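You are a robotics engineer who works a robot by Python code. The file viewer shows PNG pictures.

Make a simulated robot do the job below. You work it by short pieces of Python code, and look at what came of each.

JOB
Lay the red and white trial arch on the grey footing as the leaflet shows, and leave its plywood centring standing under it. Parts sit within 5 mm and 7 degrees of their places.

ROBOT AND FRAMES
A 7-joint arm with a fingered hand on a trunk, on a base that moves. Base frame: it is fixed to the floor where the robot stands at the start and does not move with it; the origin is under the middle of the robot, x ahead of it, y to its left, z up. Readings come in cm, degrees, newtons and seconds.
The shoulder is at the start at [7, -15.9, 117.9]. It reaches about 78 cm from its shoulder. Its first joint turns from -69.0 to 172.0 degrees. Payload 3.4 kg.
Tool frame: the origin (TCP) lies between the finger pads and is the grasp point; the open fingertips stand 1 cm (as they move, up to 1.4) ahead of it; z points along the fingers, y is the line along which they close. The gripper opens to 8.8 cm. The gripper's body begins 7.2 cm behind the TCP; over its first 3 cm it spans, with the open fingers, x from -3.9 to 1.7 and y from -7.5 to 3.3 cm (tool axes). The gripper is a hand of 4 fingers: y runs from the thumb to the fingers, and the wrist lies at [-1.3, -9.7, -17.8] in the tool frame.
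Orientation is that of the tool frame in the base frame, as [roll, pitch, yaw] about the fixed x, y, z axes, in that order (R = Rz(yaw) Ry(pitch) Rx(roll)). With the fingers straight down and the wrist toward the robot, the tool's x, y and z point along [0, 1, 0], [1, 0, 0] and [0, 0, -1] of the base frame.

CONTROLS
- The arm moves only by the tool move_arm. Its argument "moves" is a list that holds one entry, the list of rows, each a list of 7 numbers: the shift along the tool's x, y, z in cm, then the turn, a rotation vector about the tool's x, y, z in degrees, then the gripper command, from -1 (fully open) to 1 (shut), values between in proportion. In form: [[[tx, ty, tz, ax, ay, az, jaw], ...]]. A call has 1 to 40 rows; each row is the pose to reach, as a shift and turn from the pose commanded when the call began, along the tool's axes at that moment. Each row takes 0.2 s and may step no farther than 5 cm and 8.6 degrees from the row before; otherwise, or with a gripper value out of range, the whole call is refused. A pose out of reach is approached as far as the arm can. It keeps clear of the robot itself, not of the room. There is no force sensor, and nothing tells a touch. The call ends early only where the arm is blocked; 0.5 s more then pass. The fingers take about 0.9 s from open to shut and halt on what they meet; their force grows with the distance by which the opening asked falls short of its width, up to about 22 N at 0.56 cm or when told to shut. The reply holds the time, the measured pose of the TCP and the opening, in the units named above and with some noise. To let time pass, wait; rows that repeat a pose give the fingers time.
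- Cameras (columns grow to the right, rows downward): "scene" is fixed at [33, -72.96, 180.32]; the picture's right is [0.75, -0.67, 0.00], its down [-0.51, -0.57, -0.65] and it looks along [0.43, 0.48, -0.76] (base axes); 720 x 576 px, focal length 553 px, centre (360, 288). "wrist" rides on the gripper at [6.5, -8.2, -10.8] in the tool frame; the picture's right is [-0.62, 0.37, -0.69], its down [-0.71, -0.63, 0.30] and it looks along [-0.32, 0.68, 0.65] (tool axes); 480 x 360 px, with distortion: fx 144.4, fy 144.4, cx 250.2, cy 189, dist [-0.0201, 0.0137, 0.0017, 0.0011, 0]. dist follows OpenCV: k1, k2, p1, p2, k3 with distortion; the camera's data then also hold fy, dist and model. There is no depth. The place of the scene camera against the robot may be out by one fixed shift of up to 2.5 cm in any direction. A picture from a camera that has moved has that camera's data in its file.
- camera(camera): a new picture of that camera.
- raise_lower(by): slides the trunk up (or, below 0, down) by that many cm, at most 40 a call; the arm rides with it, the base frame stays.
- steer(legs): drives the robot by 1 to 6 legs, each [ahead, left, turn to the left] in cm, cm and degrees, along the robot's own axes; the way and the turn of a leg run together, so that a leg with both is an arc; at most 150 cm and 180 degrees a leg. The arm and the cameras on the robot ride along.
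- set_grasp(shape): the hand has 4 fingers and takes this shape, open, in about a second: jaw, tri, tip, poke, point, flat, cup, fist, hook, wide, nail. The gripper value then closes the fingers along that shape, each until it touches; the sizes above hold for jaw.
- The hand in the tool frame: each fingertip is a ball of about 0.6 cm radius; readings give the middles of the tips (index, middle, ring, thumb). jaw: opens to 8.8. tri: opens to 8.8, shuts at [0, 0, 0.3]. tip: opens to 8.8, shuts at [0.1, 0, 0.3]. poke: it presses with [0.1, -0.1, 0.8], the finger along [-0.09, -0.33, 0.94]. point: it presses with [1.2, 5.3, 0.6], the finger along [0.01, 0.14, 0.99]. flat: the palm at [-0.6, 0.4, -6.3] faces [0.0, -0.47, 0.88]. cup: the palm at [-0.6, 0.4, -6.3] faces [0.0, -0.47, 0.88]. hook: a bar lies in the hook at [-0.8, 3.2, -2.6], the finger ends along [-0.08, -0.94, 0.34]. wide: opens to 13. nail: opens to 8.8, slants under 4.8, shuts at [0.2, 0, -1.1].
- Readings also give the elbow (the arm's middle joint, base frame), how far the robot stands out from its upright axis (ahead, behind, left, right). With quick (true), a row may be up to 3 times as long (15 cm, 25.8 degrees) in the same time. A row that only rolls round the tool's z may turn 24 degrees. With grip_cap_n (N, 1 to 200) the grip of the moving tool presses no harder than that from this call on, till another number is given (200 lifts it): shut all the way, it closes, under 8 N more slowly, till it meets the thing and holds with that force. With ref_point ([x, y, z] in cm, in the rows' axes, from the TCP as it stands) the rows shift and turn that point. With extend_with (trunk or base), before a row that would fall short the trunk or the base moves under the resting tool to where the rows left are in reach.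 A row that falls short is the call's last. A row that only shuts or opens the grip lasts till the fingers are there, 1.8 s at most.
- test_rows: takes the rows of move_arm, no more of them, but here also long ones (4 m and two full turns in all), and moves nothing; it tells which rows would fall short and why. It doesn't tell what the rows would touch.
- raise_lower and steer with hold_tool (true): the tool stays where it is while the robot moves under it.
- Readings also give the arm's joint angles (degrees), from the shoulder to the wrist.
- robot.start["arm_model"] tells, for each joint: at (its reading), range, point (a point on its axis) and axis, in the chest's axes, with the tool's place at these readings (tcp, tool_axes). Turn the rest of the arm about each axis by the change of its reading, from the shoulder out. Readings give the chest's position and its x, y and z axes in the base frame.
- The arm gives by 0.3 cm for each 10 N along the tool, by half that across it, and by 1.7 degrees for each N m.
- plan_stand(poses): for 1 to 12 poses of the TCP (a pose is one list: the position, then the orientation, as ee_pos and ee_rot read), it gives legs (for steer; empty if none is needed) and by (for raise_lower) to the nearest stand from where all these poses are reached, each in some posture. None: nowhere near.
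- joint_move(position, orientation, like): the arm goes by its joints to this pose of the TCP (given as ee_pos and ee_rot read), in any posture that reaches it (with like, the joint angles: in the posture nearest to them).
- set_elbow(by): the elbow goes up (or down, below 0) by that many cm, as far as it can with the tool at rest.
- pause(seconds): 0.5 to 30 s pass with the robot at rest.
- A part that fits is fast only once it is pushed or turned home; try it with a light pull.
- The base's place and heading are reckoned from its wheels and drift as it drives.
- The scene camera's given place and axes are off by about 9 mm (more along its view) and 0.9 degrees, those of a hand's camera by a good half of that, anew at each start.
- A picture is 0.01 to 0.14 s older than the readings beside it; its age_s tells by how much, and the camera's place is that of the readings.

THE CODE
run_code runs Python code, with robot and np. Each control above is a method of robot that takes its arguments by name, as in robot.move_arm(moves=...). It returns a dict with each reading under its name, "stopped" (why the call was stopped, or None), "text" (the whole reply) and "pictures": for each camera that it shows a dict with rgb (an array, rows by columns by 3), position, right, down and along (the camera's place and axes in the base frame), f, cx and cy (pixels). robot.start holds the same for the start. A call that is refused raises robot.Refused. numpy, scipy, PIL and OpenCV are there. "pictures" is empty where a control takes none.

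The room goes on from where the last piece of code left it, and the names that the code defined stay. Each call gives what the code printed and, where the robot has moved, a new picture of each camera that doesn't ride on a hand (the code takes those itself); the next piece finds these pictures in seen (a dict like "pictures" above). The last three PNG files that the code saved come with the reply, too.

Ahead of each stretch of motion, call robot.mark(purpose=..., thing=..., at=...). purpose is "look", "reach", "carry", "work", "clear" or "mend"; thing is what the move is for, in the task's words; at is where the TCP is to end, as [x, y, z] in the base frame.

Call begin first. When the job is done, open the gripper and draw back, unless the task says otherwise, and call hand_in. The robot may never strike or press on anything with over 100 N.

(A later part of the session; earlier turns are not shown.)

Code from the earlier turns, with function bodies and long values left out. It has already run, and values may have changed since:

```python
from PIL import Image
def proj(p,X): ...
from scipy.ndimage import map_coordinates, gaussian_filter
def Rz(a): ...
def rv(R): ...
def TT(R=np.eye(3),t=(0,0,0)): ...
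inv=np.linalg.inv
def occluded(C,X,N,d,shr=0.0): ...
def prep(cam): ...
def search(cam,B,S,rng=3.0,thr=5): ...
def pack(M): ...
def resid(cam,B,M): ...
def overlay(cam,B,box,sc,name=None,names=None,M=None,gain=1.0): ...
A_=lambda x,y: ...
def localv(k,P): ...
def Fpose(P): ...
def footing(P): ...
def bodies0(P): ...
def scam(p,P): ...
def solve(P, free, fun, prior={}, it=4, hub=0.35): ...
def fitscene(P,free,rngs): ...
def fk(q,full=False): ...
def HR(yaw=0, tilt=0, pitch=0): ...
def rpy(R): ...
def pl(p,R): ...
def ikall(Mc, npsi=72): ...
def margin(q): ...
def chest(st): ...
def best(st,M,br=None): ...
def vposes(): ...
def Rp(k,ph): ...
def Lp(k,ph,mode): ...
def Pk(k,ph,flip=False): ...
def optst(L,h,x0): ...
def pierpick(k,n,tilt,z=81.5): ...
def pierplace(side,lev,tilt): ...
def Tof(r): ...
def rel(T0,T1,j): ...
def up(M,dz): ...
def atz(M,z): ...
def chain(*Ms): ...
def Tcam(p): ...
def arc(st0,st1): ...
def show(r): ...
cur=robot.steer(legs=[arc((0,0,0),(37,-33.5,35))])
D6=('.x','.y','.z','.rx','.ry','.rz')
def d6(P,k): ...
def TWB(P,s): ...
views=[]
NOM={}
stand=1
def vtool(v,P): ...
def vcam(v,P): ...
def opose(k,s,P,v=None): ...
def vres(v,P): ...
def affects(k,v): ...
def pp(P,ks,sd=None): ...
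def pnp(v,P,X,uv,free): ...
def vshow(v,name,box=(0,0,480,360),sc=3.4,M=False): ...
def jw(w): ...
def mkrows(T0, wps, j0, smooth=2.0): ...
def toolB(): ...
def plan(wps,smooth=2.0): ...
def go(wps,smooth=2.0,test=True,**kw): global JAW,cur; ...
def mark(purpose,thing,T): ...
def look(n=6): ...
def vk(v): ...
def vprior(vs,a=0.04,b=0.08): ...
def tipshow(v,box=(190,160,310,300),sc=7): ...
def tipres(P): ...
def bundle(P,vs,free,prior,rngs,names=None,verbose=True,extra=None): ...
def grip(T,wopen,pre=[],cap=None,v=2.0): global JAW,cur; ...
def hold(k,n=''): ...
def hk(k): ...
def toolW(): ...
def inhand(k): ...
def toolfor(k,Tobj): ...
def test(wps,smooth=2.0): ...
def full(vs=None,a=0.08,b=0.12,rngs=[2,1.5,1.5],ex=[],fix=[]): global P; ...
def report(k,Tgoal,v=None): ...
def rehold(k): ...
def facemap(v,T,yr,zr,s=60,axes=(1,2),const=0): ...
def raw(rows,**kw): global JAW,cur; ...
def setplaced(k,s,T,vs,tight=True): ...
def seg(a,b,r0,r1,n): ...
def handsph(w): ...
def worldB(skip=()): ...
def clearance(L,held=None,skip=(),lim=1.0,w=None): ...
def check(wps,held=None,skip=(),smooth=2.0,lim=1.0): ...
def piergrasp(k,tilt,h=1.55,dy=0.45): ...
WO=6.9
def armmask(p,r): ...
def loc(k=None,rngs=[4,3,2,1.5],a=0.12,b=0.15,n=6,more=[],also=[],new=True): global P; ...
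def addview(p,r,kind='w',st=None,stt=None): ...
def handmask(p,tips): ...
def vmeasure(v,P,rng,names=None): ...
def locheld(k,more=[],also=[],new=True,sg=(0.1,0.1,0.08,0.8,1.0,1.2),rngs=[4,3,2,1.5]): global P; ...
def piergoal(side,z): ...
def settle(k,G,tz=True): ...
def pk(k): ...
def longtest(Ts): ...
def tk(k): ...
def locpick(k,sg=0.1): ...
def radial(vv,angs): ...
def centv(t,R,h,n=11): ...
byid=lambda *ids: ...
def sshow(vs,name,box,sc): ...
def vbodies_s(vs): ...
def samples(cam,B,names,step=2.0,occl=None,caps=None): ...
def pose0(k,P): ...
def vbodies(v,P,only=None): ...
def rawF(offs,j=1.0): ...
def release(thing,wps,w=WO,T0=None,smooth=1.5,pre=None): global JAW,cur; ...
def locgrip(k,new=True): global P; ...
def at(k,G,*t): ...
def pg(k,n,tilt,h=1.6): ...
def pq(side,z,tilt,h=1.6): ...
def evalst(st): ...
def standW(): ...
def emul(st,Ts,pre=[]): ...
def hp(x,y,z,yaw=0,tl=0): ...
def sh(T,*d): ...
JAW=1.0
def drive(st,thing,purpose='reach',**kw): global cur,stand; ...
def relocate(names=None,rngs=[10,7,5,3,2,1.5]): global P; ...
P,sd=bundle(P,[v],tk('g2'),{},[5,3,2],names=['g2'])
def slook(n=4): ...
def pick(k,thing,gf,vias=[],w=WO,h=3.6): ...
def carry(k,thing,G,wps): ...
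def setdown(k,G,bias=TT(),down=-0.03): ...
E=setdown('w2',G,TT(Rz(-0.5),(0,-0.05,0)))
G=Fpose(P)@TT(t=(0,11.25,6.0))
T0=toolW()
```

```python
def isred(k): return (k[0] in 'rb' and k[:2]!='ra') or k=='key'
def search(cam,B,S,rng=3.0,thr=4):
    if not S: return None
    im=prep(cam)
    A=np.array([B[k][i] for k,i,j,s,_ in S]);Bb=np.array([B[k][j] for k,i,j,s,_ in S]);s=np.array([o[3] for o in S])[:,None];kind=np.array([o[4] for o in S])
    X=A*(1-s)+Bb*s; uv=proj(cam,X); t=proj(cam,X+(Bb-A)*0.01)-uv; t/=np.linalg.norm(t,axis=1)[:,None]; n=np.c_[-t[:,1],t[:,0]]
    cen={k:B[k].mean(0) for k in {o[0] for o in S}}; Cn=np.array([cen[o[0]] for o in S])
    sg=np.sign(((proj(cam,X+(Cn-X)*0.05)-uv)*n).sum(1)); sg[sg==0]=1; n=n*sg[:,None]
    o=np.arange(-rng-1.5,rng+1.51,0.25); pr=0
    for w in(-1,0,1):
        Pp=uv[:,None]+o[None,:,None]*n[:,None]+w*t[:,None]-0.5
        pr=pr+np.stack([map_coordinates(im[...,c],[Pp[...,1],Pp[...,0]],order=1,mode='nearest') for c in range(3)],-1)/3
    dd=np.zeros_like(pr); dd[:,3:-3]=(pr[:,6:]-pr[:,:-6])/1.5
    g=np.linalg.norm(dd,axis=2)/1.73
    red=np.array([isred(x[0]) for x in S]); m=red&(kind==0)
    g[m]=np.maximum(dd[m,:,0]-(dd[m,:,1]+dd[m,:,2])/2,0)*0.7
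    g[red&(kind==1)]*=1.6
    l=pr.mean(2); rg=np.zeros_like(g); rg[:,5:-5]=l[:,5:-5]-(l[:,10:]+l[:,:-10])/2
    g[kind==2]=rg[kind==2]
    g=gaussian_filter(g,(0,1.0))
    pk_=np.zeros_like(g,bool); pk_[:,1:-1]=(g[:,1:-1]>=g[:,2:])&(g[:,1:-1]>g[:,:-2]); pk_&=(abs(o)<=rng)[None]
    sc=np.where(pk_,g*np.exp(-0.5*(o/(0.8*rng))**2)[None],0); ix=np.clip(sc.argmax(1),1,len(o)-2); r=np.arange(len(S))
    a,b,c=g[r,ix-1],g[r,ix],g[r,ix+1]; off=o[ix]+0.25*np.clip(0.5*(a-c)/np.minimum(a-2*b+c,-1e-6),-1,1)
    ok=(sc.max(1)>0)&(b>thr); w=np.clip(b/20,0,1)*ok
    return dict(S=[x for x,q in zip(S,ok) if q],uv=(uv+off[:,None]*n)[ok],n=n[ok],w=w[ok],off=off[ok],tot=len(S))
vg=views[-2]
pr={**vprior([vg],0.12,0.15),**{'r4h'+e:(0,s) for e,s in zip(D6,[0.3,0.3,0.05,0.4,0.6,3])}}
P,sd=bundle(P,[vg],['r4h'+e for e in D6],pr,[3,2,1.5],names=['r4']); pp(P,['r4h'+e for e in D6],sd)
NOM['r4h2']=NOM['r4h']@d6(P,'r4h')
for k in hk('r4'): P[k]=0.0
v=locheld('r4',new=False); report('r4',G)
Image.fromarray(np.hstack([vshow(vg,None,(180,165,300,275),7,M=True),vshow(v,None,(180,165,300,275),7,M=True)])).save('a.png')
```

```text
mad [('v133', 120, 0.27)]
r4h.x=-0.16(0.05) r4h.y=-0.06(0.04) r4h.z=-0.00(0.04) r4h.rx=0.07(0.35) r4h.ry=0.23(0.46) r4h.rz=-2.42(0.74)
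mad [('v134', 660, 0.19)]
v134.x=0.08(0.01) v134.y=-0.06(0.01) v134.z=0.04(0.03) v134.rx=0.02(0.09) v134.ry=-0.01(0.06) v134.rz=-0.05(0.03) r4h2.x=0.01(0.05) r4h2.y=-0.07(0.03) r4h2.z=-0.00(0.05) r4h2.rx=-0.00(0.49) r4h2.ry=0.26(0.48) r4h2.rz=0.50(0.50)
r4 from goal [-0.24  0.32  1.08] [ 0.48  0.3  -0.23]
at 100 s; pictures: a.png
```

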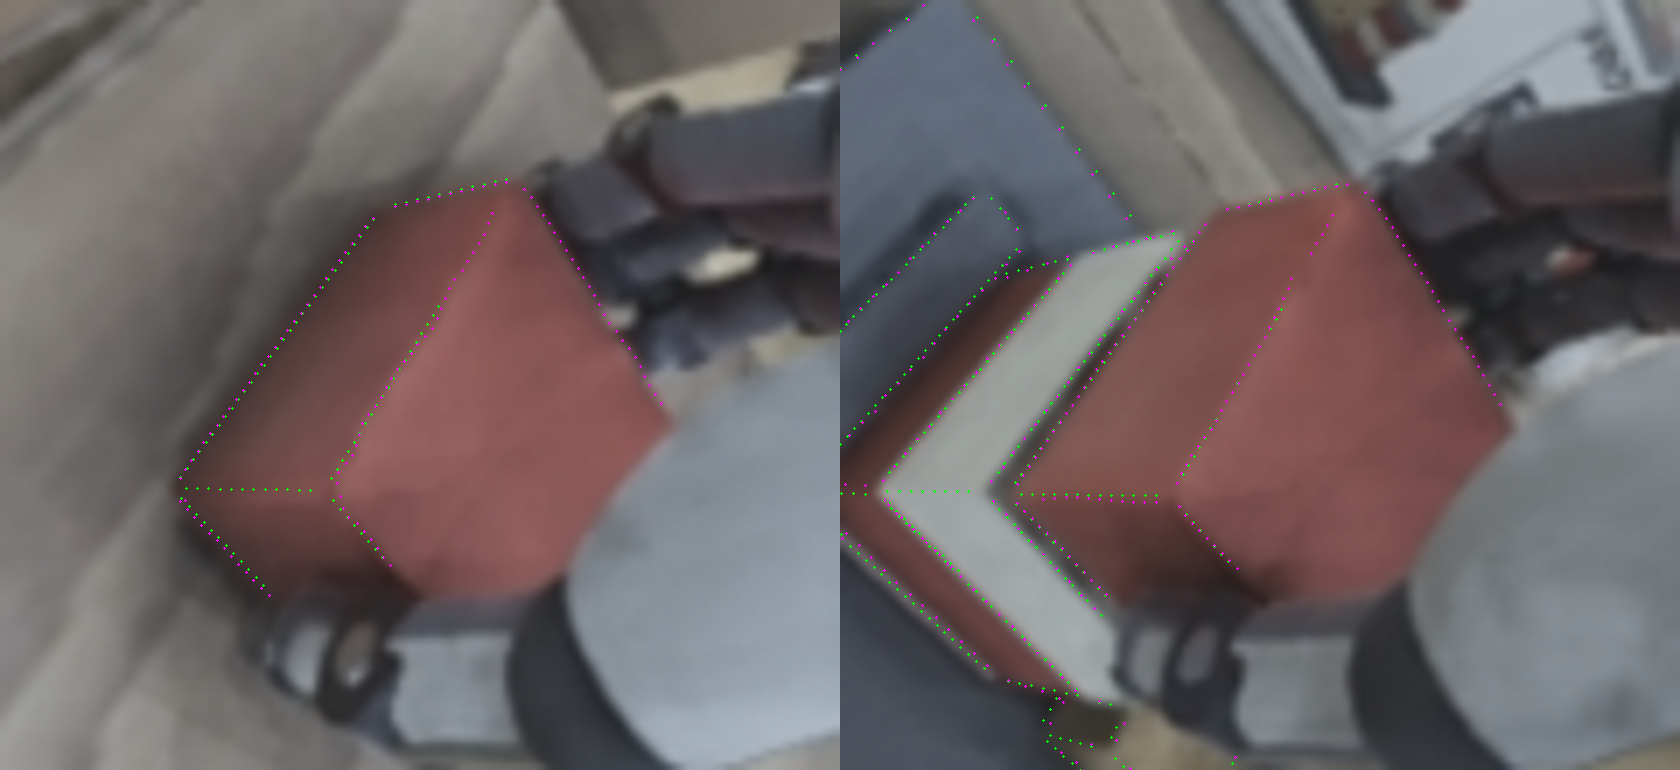

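```python
def finish(k,thing,G,out,bias=TT(),tol=0.25,w=WO):
    E=setdown(k,G,bias)
    if np.abs(E[:3,3]).max()>tol or np.abs(rv(E[:3,:3])).max()>2.5: raise RuntimeError('look first')
    settle(k,G); GOAL[k]=inv(Fpose(P))@G; T0=toolW()
    release(thing,[(sh(T0,*d),jw(w),s) for d,s in out],w=w)
    v=loc(more=pk(k)); report(k,G); vshow(v,'b.png',(60,70,360,330),4)
GOAL={'r3':TT(t=(0,-11.25,0)),'r1':TT(t=(0,11.25,0)),'w1':TT(t=(0,-11.25,3)),'w2':TT(t=(0,11.25,3)),'c':TT()}
finish('r4','red pier block',G,[((0,0.3,2.6),1.8),((0,0.8,6),3)])
Tg=piergrasp('r2',8,1.75)
vias=[(hp(79,-1,102.5,-3,-6),jw(WO),4),(hp(77,-13,104,-3,0),jw(WO),4.5),(hp(69,-25,98,2,6),jw(WO),4.5)]
check(vias+[(up(Tg,6.6),jw(WO),4),(up(Tg,3.6),jw(WO),2.2)],lim=1.5)
```

```text
4 rows; None 100.7 [78.49, -0.43, 91.68] [179.7, 8.2, 88.1] 4.92 [133.9, 93.3, 29.7, 127.5, -140.3, -67.8, 66.8] el [50.37, -20.65, 116.31] [27.65, 17.98, 19.1] [27.92, 17.61, 117.78]
  off [-0.1   0.06 -0.08] [-0.12  0.17  0.27]
mad [('v135', 667, 0.19)]
v135.x=0.10(0.01) v135.y=-0.08(0.01) v135.z=0.05(0.03) v135.rx=0.04(0.09) v135.ry=0.03(0.06) v135.rz=-0.04(0.03) r4h3.x=0.03(0.04) r4h3.y=-0.04(0.03) r4h3.z=-0.02(0.05) r4h3.rx=-0.37(0.55) r4h3.ry=0.16(0.52) r4h3.rz=0.12(0.52)
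r4 from goal [ 0.   -0.03 -0.02] [-0.17  0.05 -0.09]
clear {}
None 103.1 [78.43, 0.26, 97.6] [179.7, 8.2, 88.1] 6.98 [139.2, 94.4, 37.0, 130.2, -131.4, -76.8, 60.6] el [50.04, -20.82, 116.31] [27.65, 17.98, 19.1] [27.9, 17.61, 117.78]
mad [('v136', 673, 0.22)]
v136.x=0.22(0.02) v136.y=0.03(0.01) v136.z=-0.08(0.02) v136.rx=0.05(0.07) v136.ry=-0.00(0.06) v136.rz=-0.11(0.03) r4p.x=-0.03(0.03) r4p.y=0.00(0.03) r4p.z=-0.01(0.03) r4p.rx=-0.01(0.15) r4p.ry=-0.01(0.15) r4p.rz=0.35(0.58)
r4 from goal [-0.03  0.   -0.01] [-0.01 -0.01  0.35]
15 every row is in reach
   {('tip', 'c'): (1.07, 6), ('tip', 'r2'): (1.36, 14)}
at 103 s; pictures: scene, a.png, b.png
```

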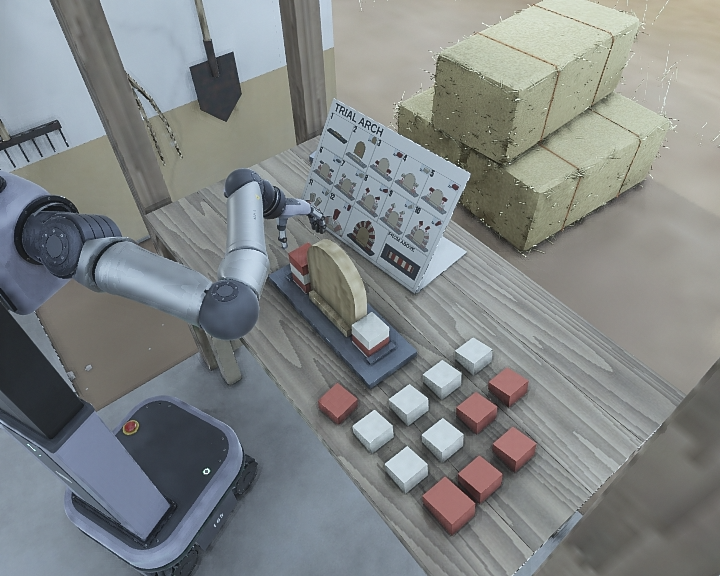

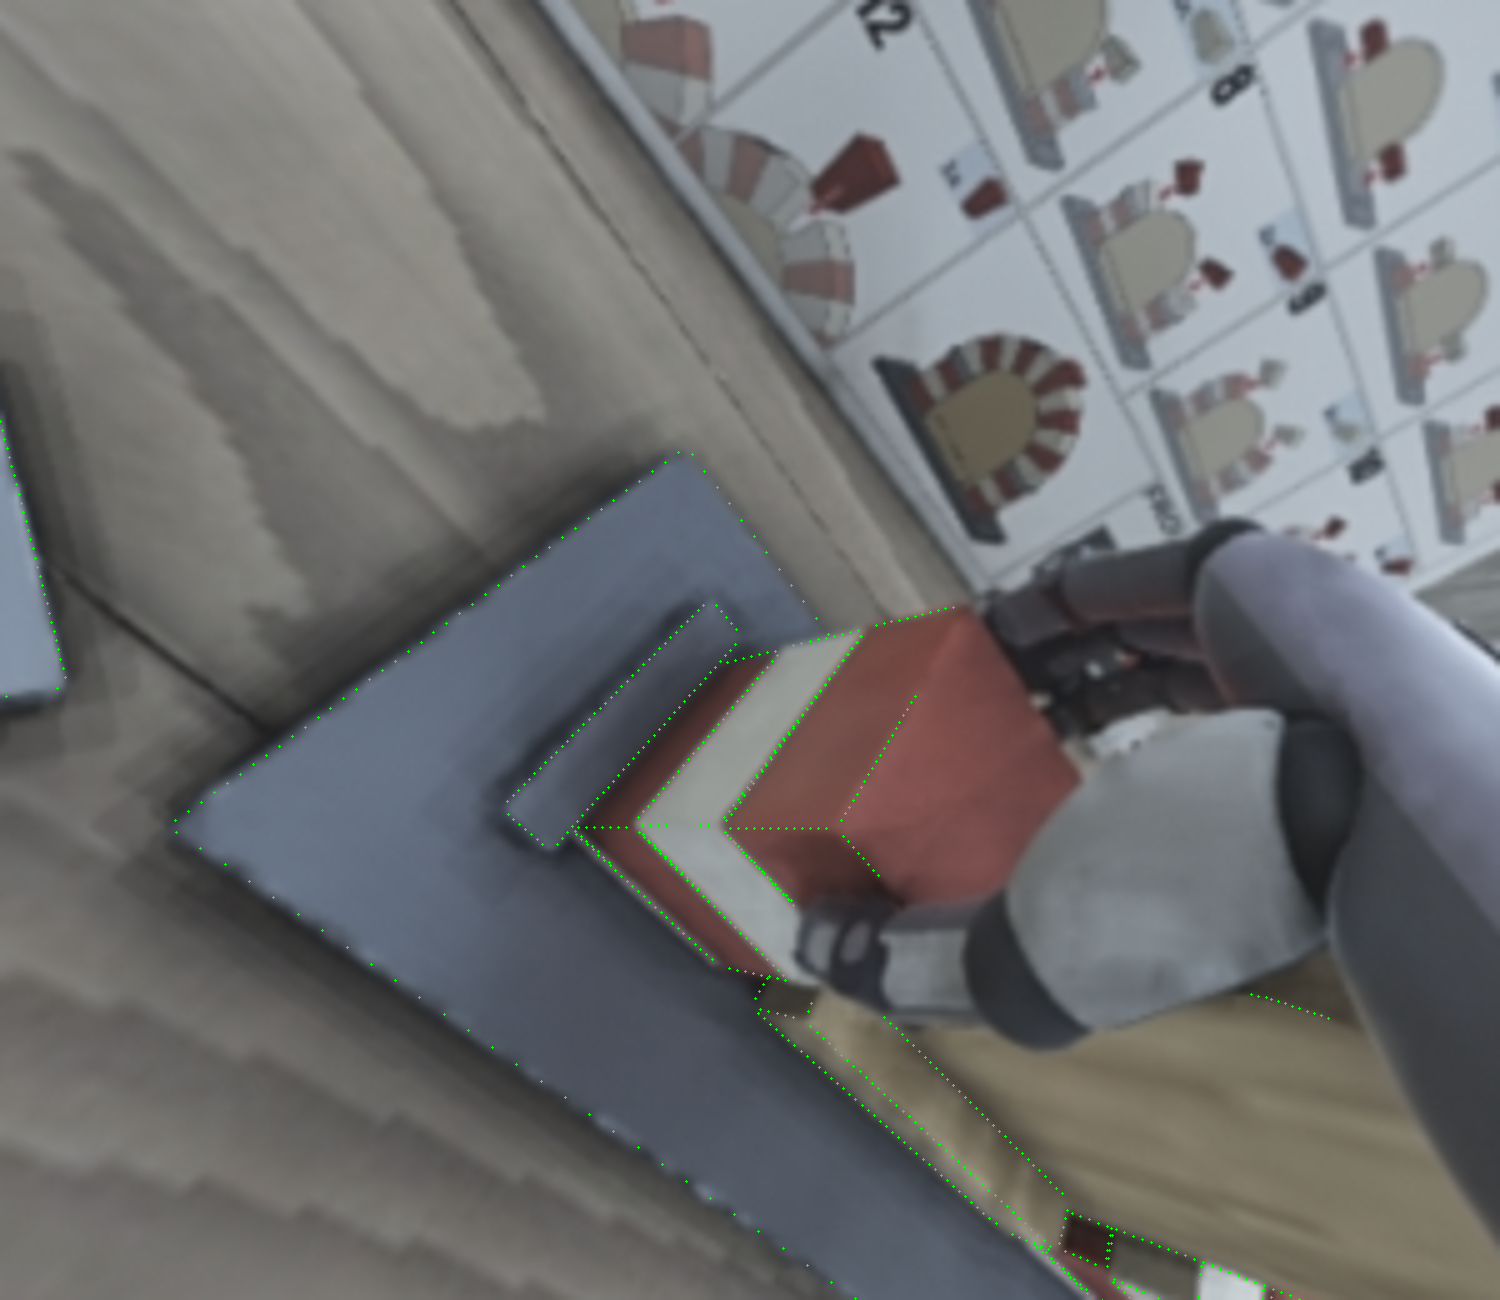

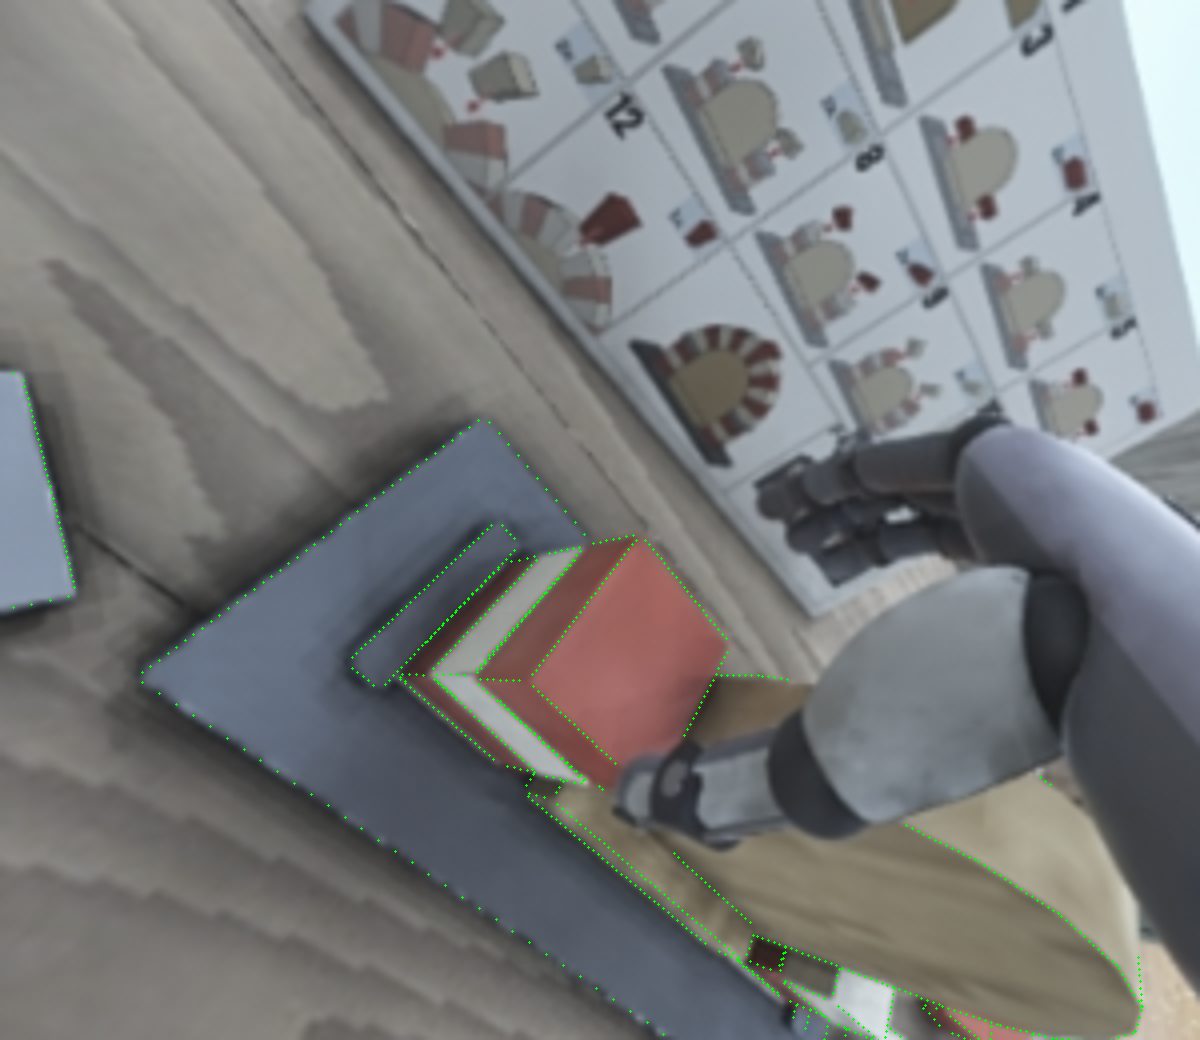

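```python
vias=[(hp(79,-1,102.8,-3,-6),jw(WO),4),(hp(77,-13,104.5,-3,0),jw(WO),4.5),(hp(69,-25,98,2,6),jw(WO),4.5)]
v=pick('r2','red pier block',lambda:piergrasp('r2',7,1.75,0.4),vias)
G=Fpose(P)@TT(t=(0,-11.27,6.0)); T0=toolW()
v=carry('r2','red pier block',G,[(up(T0,4),1,2.2),(at('r2',G,-7,-3.5,2.2),1,3.5),(at('r2',G,-1.5,-1.6,1.8),1,3),(at('r2',G,0,-0.4,1.1),1,1.6)])
```

```text
{}
15 rows; None 107.1 [62.61, -28.98, 87.5] [179.9, -6.6, 95.1] 6.99 [122.8, 147.1, 70.6, 96.3, -90.7, -65.1, -35.7] el [28.47, -17.19, 104.98] [27.65, 17.98, 19.1] [27.75, 17.57, 117.83]
  off [-0.14  0.17 -0.21] [-0.17 -0.26  0.07]
mad [('v137', 759, 0.25)]
v137.x=0.25(0.02) v137.y=-0.16(0.02) v137.z=-0.04(0.02) v137.rx=0.05(0.10) v137.ry=-0.23(0.05) v137.rz=-0.05(0.06) r2.x=63.77(0.03) r2.y=-29.31(0.03) r2.a=5.59(0.54)
to go [-0.49 -0.03  3.82] [0.11 0.48 0.08]
None 109.9 [62.67, -29.11, 83.78] [-179.6, -6.9, 95.3] 4.92 [115.9, 143.2, 62.4, 92.0, -82.5, -53.3, -39.9] el [28.56, -18.66, 107.56] [27.65, 17.98, 19.1] [27.78, 17.52, 117.76]
[[0.47, 2.96, 0.26], [-0.91, 2.96, 0.28], [-2.42, 3.0, 0.0], [0.09, -3.21, 0.26]]
  off [-0.23  0.18 -0.04] [ 0.3   0.03 -0.12]
mad [('v138', 656, 0.24)]
v138.x=0.25(0.02) v138.y=-0.08(0.02) v138.z=0.06(0.02) v138.rx=-0.03(0.09) v138.ry=-0.12(0.06) v138.rz=-0.04(0.08) r2h.x=-0.03(0.04) r2h.y=0.02(0.03) r2h.z=-0.01(0.04) r2h.rx=-0.07(0.33) r2h.ry=0.21(0.44) r2h.rz=-1.86(0.50)
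{('HELD', 'table'): (0.48, 0), ('HELD', 'c'): (0.55, 8)}
10 rows; None 112.3 [76.86, -23.64, 92.8] [179.9, -7.1, 88.3] 4.93 [98.2, 118.1, 72.5, 95.9, -86.7, -43.2, -1.9] el [38.27, -22.61, 115.74] [27.65, 17.98, 19.1] [27.9, 17.5, 118.11]
  off [-0.31  0.01 -0.14] [-0.07  0.15 -0.04]
mad [('v139', 841, 0.22)]
v139.x=0.27(0.01) v139.y=-0.07(0.01) v139.z=0.09(0.01) v139.rx=0.07(0.08) v139.ry=-0.04(0.03) v139.rz=0.03(0.03) r2h2.x=0.00(0.04) r2h2.y=-0.11(0.04) r2h2.z=-0.02(0.06) r2h2.rx=0.16(0.52) r2h2.ry=0.23(0.51) r2h2.rz=0.50(0.54)
r2 from goal [-0.06 -0.56  1.14] [0.27 0.23 0.51]
at 112 s; pictures: scene, b.png, a.png
```

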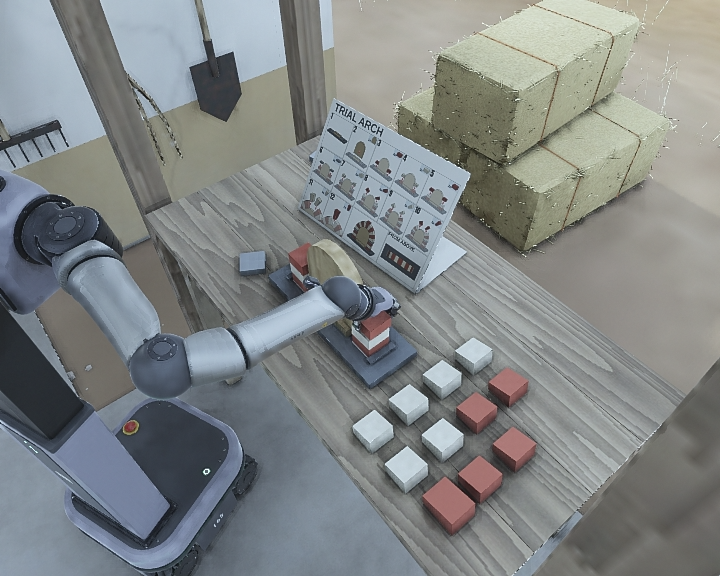

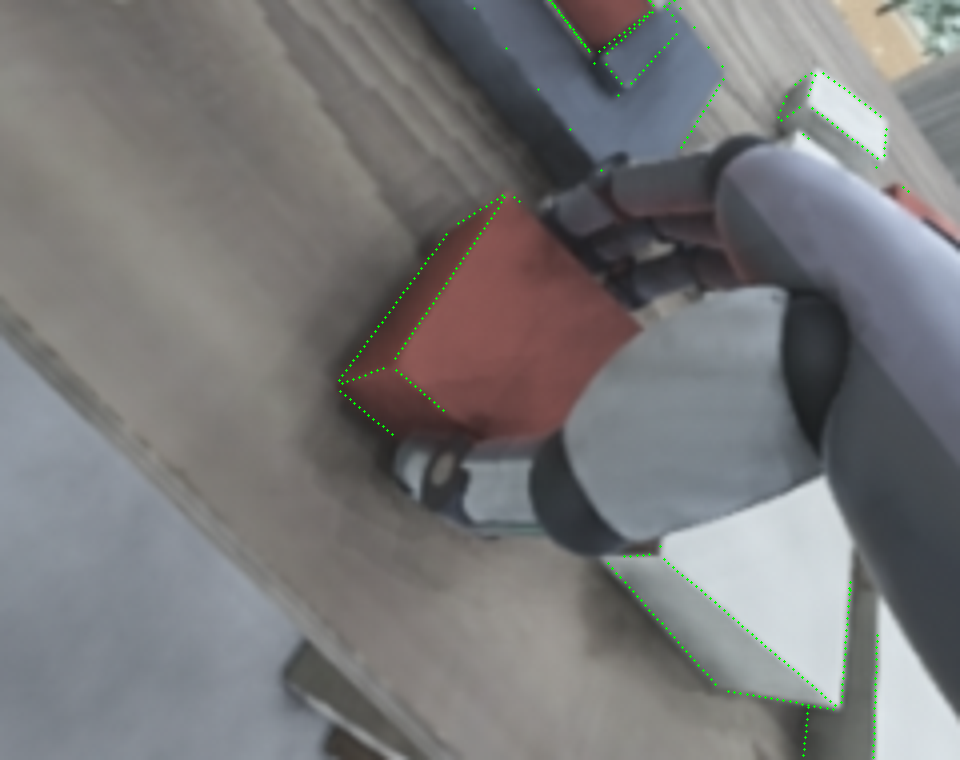

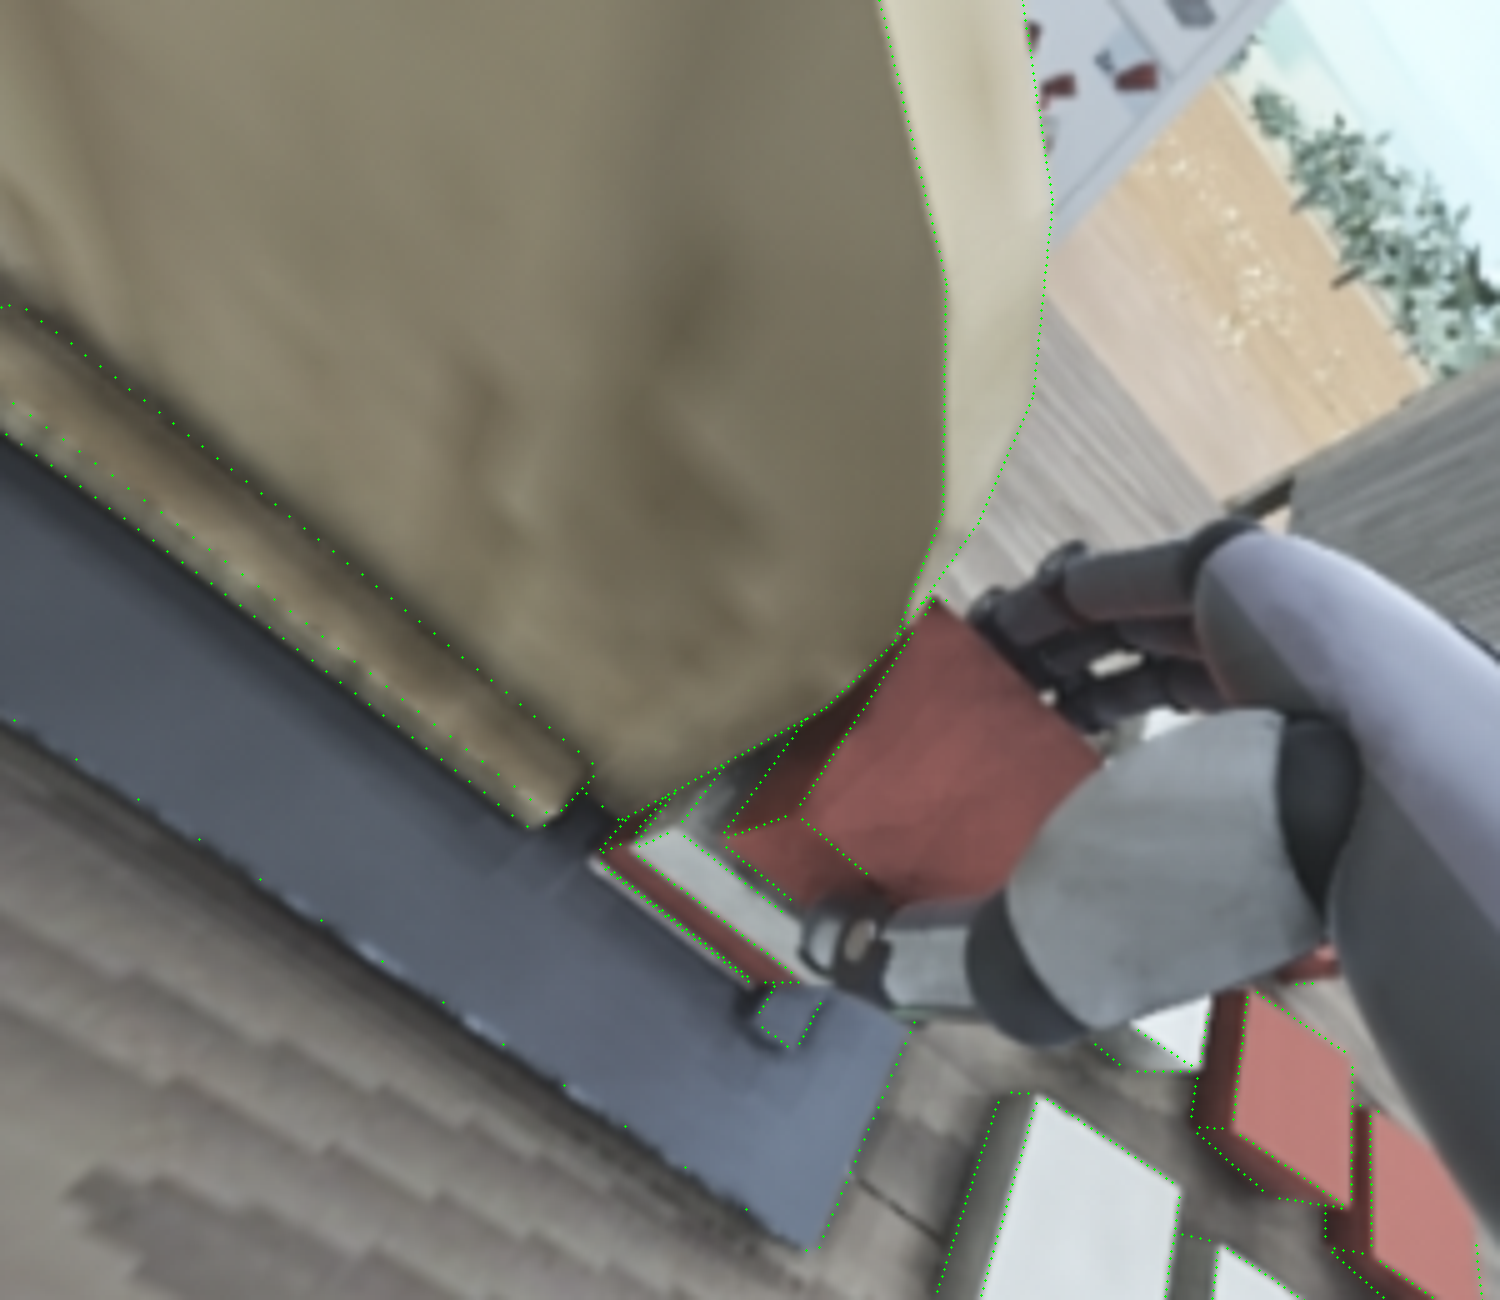

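```python
LOG=[]
_ma=robot.move_arm
def logged(rows,**kw):
    q0=np.array(cur['joint angles']); r=robot.move_arm(moves=[rows],**kw); LOG.append((q0,np.array(rows),np.array(r['joint angles']))); return r
def go(wps,smooth=2.0,test=True,**kw):
    global cur,JAW
    rows,L=plan(wps,smooth)
    if test:
        t=robot.test_rows(moves=[rows])['text'].split('\n')[0]
        if 'every row' not in t: raise RuntimeError(t)
    cur=logged(rows,**kw); JAW=rows[-1][6]
    print(len(rows),'rows;',end=' '); show(cur)
    E=inv(wps[-1][0])@toolW(); print('  off',E[:3,3],rv(E[:3,:3]))
    if cur['stopped']: print(cur['text']); raise RuntimeError('stopped')
def restand():
    global P
    vs=[x for x in views if x['kind']=='w' and x['stand']==stand and x.get('M') and len(x['M']['S'])>300][-8:]
    fr=['o%d.%s'%(stand,e) for e in 'xyaz']
    P,sd=bundle(P,vs,fr+sum([vk(x) for x in vs],[]),{**vprior(vs,0.08,0.12),fr[3]:(0,0.15)},[2,1.5],verbose=False); pp(P,fr,sd)
restand(); v=locheld('r2',new=False)
finish('r2','red pier block',G,[((0,-0.3,2.6),1.8),((0,-0.3,7),3)])
for n in(0,1):
    Tg=pose0('g1',P)@TT(Rz(90*n))@TT(HR(0,-3),(0,0.6,1.3))
    vias=[(hp(78,-20,103,-3,3),jw(7.4),4),(hp(79,-7,104.3,0,0),jw(7.4),4.5),(hp(77,6,98,(10 if n else -15),-2),jw(7.4),4.5)]
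    check(vias+[(up(Tg,6),jw(7.4),4),(up(Tg,3),jw(7.4),2.2),(Tg,jw(7.4),2),(up(Tg,5),1,2),(up(pq(1,9,-3),1.5),1,4)],lim=1.0)
```

```text
o2.x=1.10(0.03) o2.y=0.22(0.03) o2.a=0.47(0.04) o2.z=0.00(0.03)
mad [('v139', 844, 0.22)]
v139.x=0.10(0.01) v139.y=-0.00(0.01) v139.z=0.06(0.01) v139.rx=0.06(0.08) v139.ry=-0.04(0.03) v139.rz=0.04(0.03) r2h2.x=0.00(0.04) r2h2.y=-0.11(0.04) r2h2.z=-0.02(0.06) r2h2.rx=0.16(0.52) r2h2.ry=0.23(0.51) r2h2.rz=0.50(0.54)
5 rows; None 113.8 [76.96, -23.13, 91.76] [179.9, -6.7, 87.8] 4.93 [97.5, 117.4, 70.6, 96.7, -88.7, -40.4, 0.8] el [38.69, -22.81, 115.88] [27.65, 17.97, 19.1] [27.87, 17.5, 118.12]
  off [-0.    0.09 -0.1 ] [-0.01 -0.01 -0.06]
mad [('v140', 747, 0.22)]
v140.x=0.01(0.01) v140.y=-0.00(0.01) v140.z=0.07(0.01) v140.rx=0.06(0.08) v140.ry=-0.08(0.03) v140.rz=0.07(0.03) r2h3.x=0.01(0.05) r2h3.y=-0.00(0.05) r2h3.z=-0.01(0.06) r2h3.rx=-0.02(0.64) r2h3.ry=0.17(0.61) r2h3.rz=-0.36(0.78)
r2 from goal [ 0.09  0.   -0.02] [-0.1   0.22 -0.37]
clear {}
None 116.4 [76.73, -23.42, 98.94] [179.9, -6.8, 87.7] 7.01 [97.0, 119.3, 83.8, 99.0, -87.9, -53.0, 2.0] el [37.89, -23.03, 116.6] [27.65, 17.98, 19.1] [27.86, 17.52, 118.11]
mad [('v141', 924, 0.24)]
v141.x=0.03(0.02) v141.y=-0.07(0.01) v141.z=0.01(0.01) v141.rx=0.07(0.05) v141.ry=-0.07(0.04) v141.rz=0.01(0.03) r2p.x=0.10(0.03) r2p.y=0.08(0.04) r2p.z=-0.01(0.03) r2p.rx=-0.00(0.15) r2p.ry=0.01(0.15) r2p.rz=0.47(0.65)
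r2 from goal [ 0.1   0.08 -0.01] [-0.    0.01  0.47]
23 every row is in reach
   {('tip', 'g1'): (-0.2, 15), ('finger', 'g1'): (0.7, 14), ('thumb', 'g1'): (0.89, 14), ('finger', 'r4'): (0.24, 20), ('tip', 'r4'): (-0.07, 20), ('tip', 'c'): (0.91, 22)}
28 every row is in reach
   {('tip', 'g1'): (-0.19, 17), ('finger', 'g1'): (0.79, 16), ('thumb', 'g1'): (0.97, 16), ('tip', 'r4'): (0.28, 24), ('tip', 'c'): (0.97, 27)}
at 116 s; pictures: scene, a.png, b.png
```

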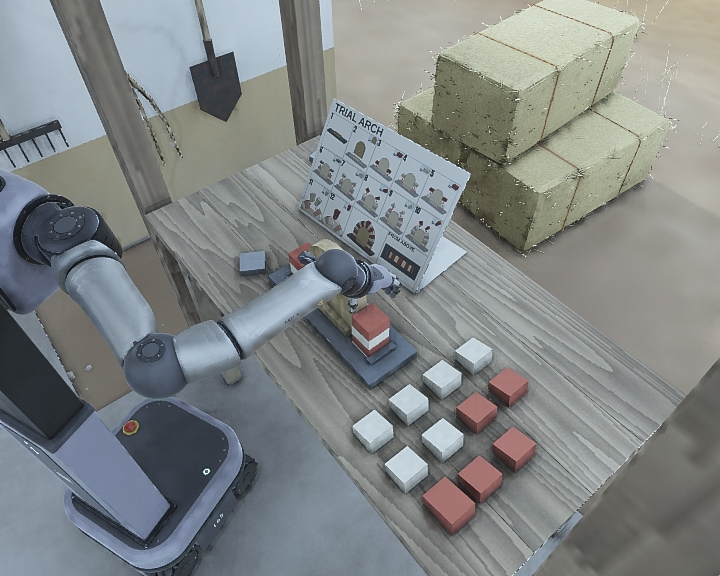

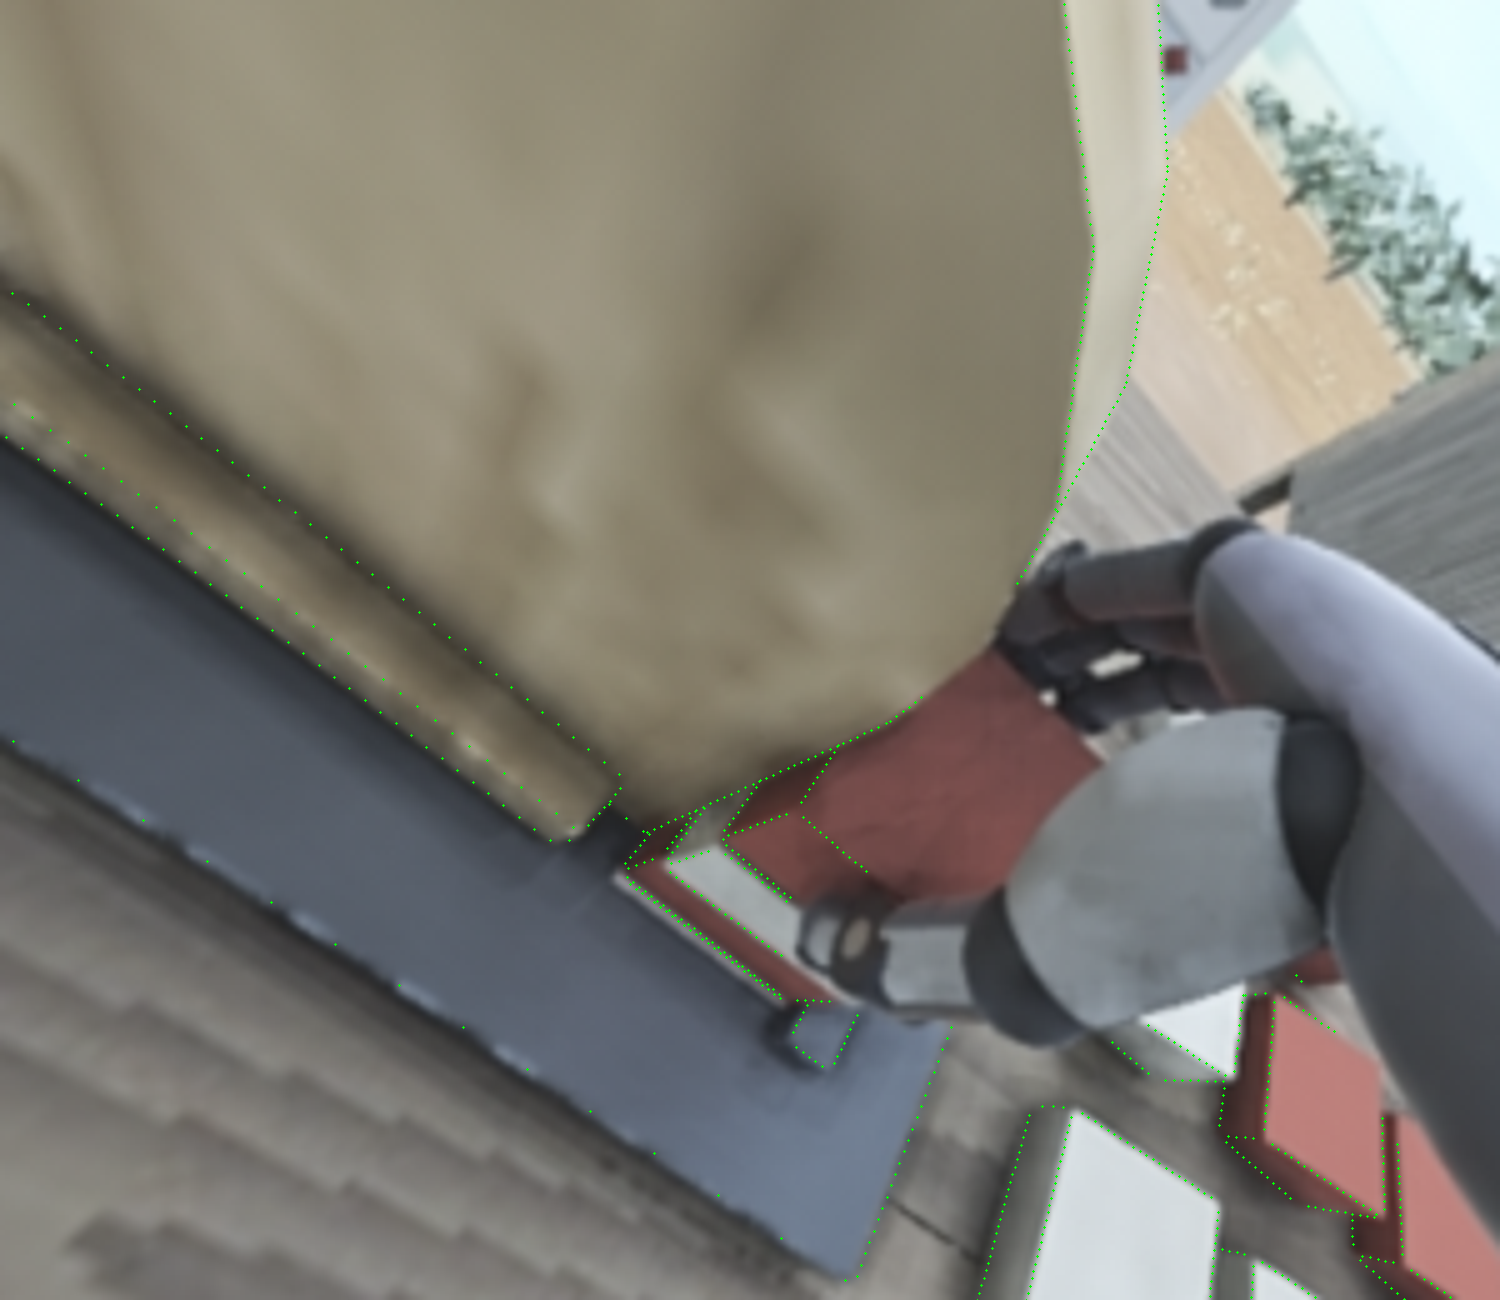

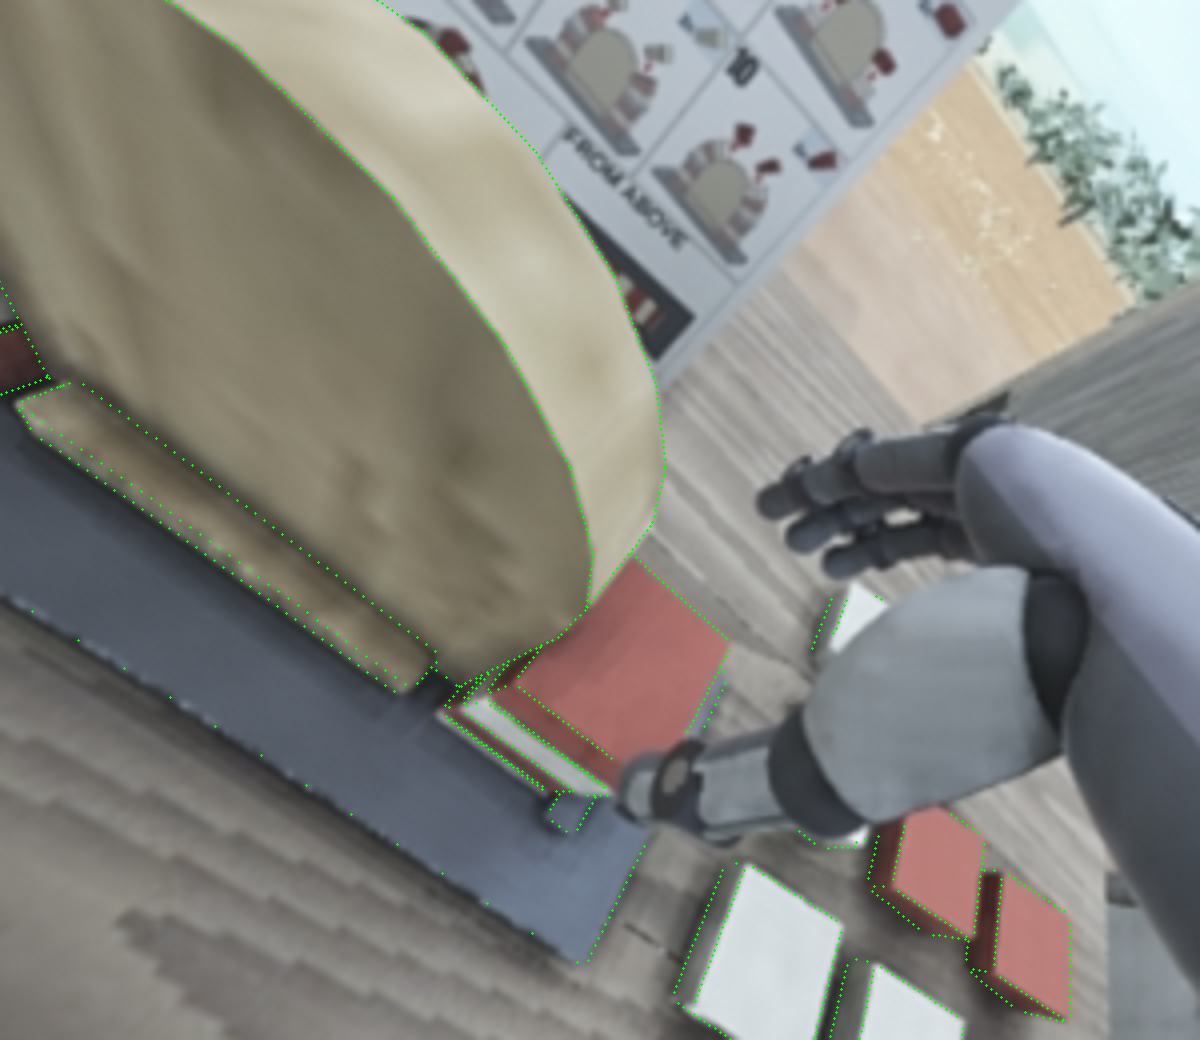

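```python
WG=7.4
vias=[(hp(78,-20,103.3,-3,3),jw(WG),4),(hp(79,-7,104.5,-3,2),jw(WG),4.5),(hp(77,6,98.5,-15,2),jw(WG),4.5)]
v=pick('g1','grey impost',lambda:piergrasp('g1',2,1.35,0.55),vias,w=WG,h=3.0)
G=Fpose(P)@TT(t=(0,11.52,9.0)); T0=toolW()
v=carry('g1','grey impost',G,[(up(T0,4),1,2.2),(at('g1',G,-2.5,7.5,1.0),1,3.5),(at('g1',G,0,3,2.0),1,3),(at('g1',G,0,0.4,1.1),1,1.6)])
```

```text
{}
15 rows; None 120.7 [72.69, 14.09, 86.23] [-179.8, -1.9, 56.1] 7.48 [72.0, 57.6, 80.1, 127.5, -143.6, -98.2, 128.9] el [62.47, -10.28, 112.15] [27.65, 17.98, 19.1] [27.9, 17.68, 117.8]
  off [0.03 0.11 0.07] [ 0.11  0.04 -0.21]
mad [('v142', 232, 0.15)]
v142.x=-0.03(0.05) v142.y=-0.05(0.06) v142.z=-0.02(0.04) v142.rx=-0.02(0.12) v142.ry=0.01(0.11) v142.rz=0.07(0.10) g1.x=73.24(0.05) g1.y=13.86(0.06) g1.a=-33.69(0.53)
to go [-0.06 -0.05  2.96] [-0.09 -0.05  0.19]
None 123.4 [72.84, 13.98, 83.26] [179.7, -1.8, 55.6] 5.66 [67.8, 55.9, 79.0, 123.9, -147.8, -96.1, 130.5] el [62.31, -9.65, 110.41] [27.65, 17.98, 19.1] [27.89, 17.68, 117.81]
[[0.48, 3.33, 0.36], [-0.98, 3.32, 0.36], [-2.3, 3.28, 0.01], [0.11, -3.56, 0.27]]
  off [-0.14  0.14  0.2 ] [-0.33 -0.08  0.27]
mad [('v143', 294, 0.18)]
v143.x=0.05(0.06) v143.y=-0.01(0.08) v143.z=-0.07(0.04) v143.rx=-0.04(0.13) v143.ry=-0.01(0.12) v143.rz=0.05(0.10) g1h.x=0.07(0.04) g1h.y=0.10(0.03) g1h.z=-0.02(0.05) g1h.rx=-0.00(0.38) g1h.ry=0.51(0.44) g1h.rz=-1.95(0.53)
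{('tip', 'table'): (0.81, 0), ('HELD', 'table'): (0.46, 0), ('HELD', 'c'): (0.46, 9)}
11 rows; None 126.2 [78.38, -0.17, 95.19] [179.4, -2.0, 88.2] 5.36 [87.0, 98.5, 82.7, 128.5, -128.6, -59.4, 63.7] el [47.81, -21.76, 117.6] [27.65, 17.98, 19.1] [27.9, 17.66, 117.84]
  off [-0.21  0.1   0.04] [ 0.19  0.21 -0.17]
mad [('v144', 634, 0.2)]
v144.x=0.01(0.02) v144.y=0.03(0.01) v144.z=0.02(0.03) v144.rx=0.07(0.08) v144.ry=-0.02(0.06) v144.rz=0.02(0.04) g1h2.x=-0.04(0.05) g1h2.y=-0.07(0.04) g1h2.z=-0.01(0.06) g1h2.rx=0.16(0.66) g1h2.ry=0.22(0.62) g1h2.rz=0.14(0.62)
g1 from goal [0.09 0.14 1.02] [0.35 0.49 0.31]
at 126 s; pictures: scene, b.png, a.png
```

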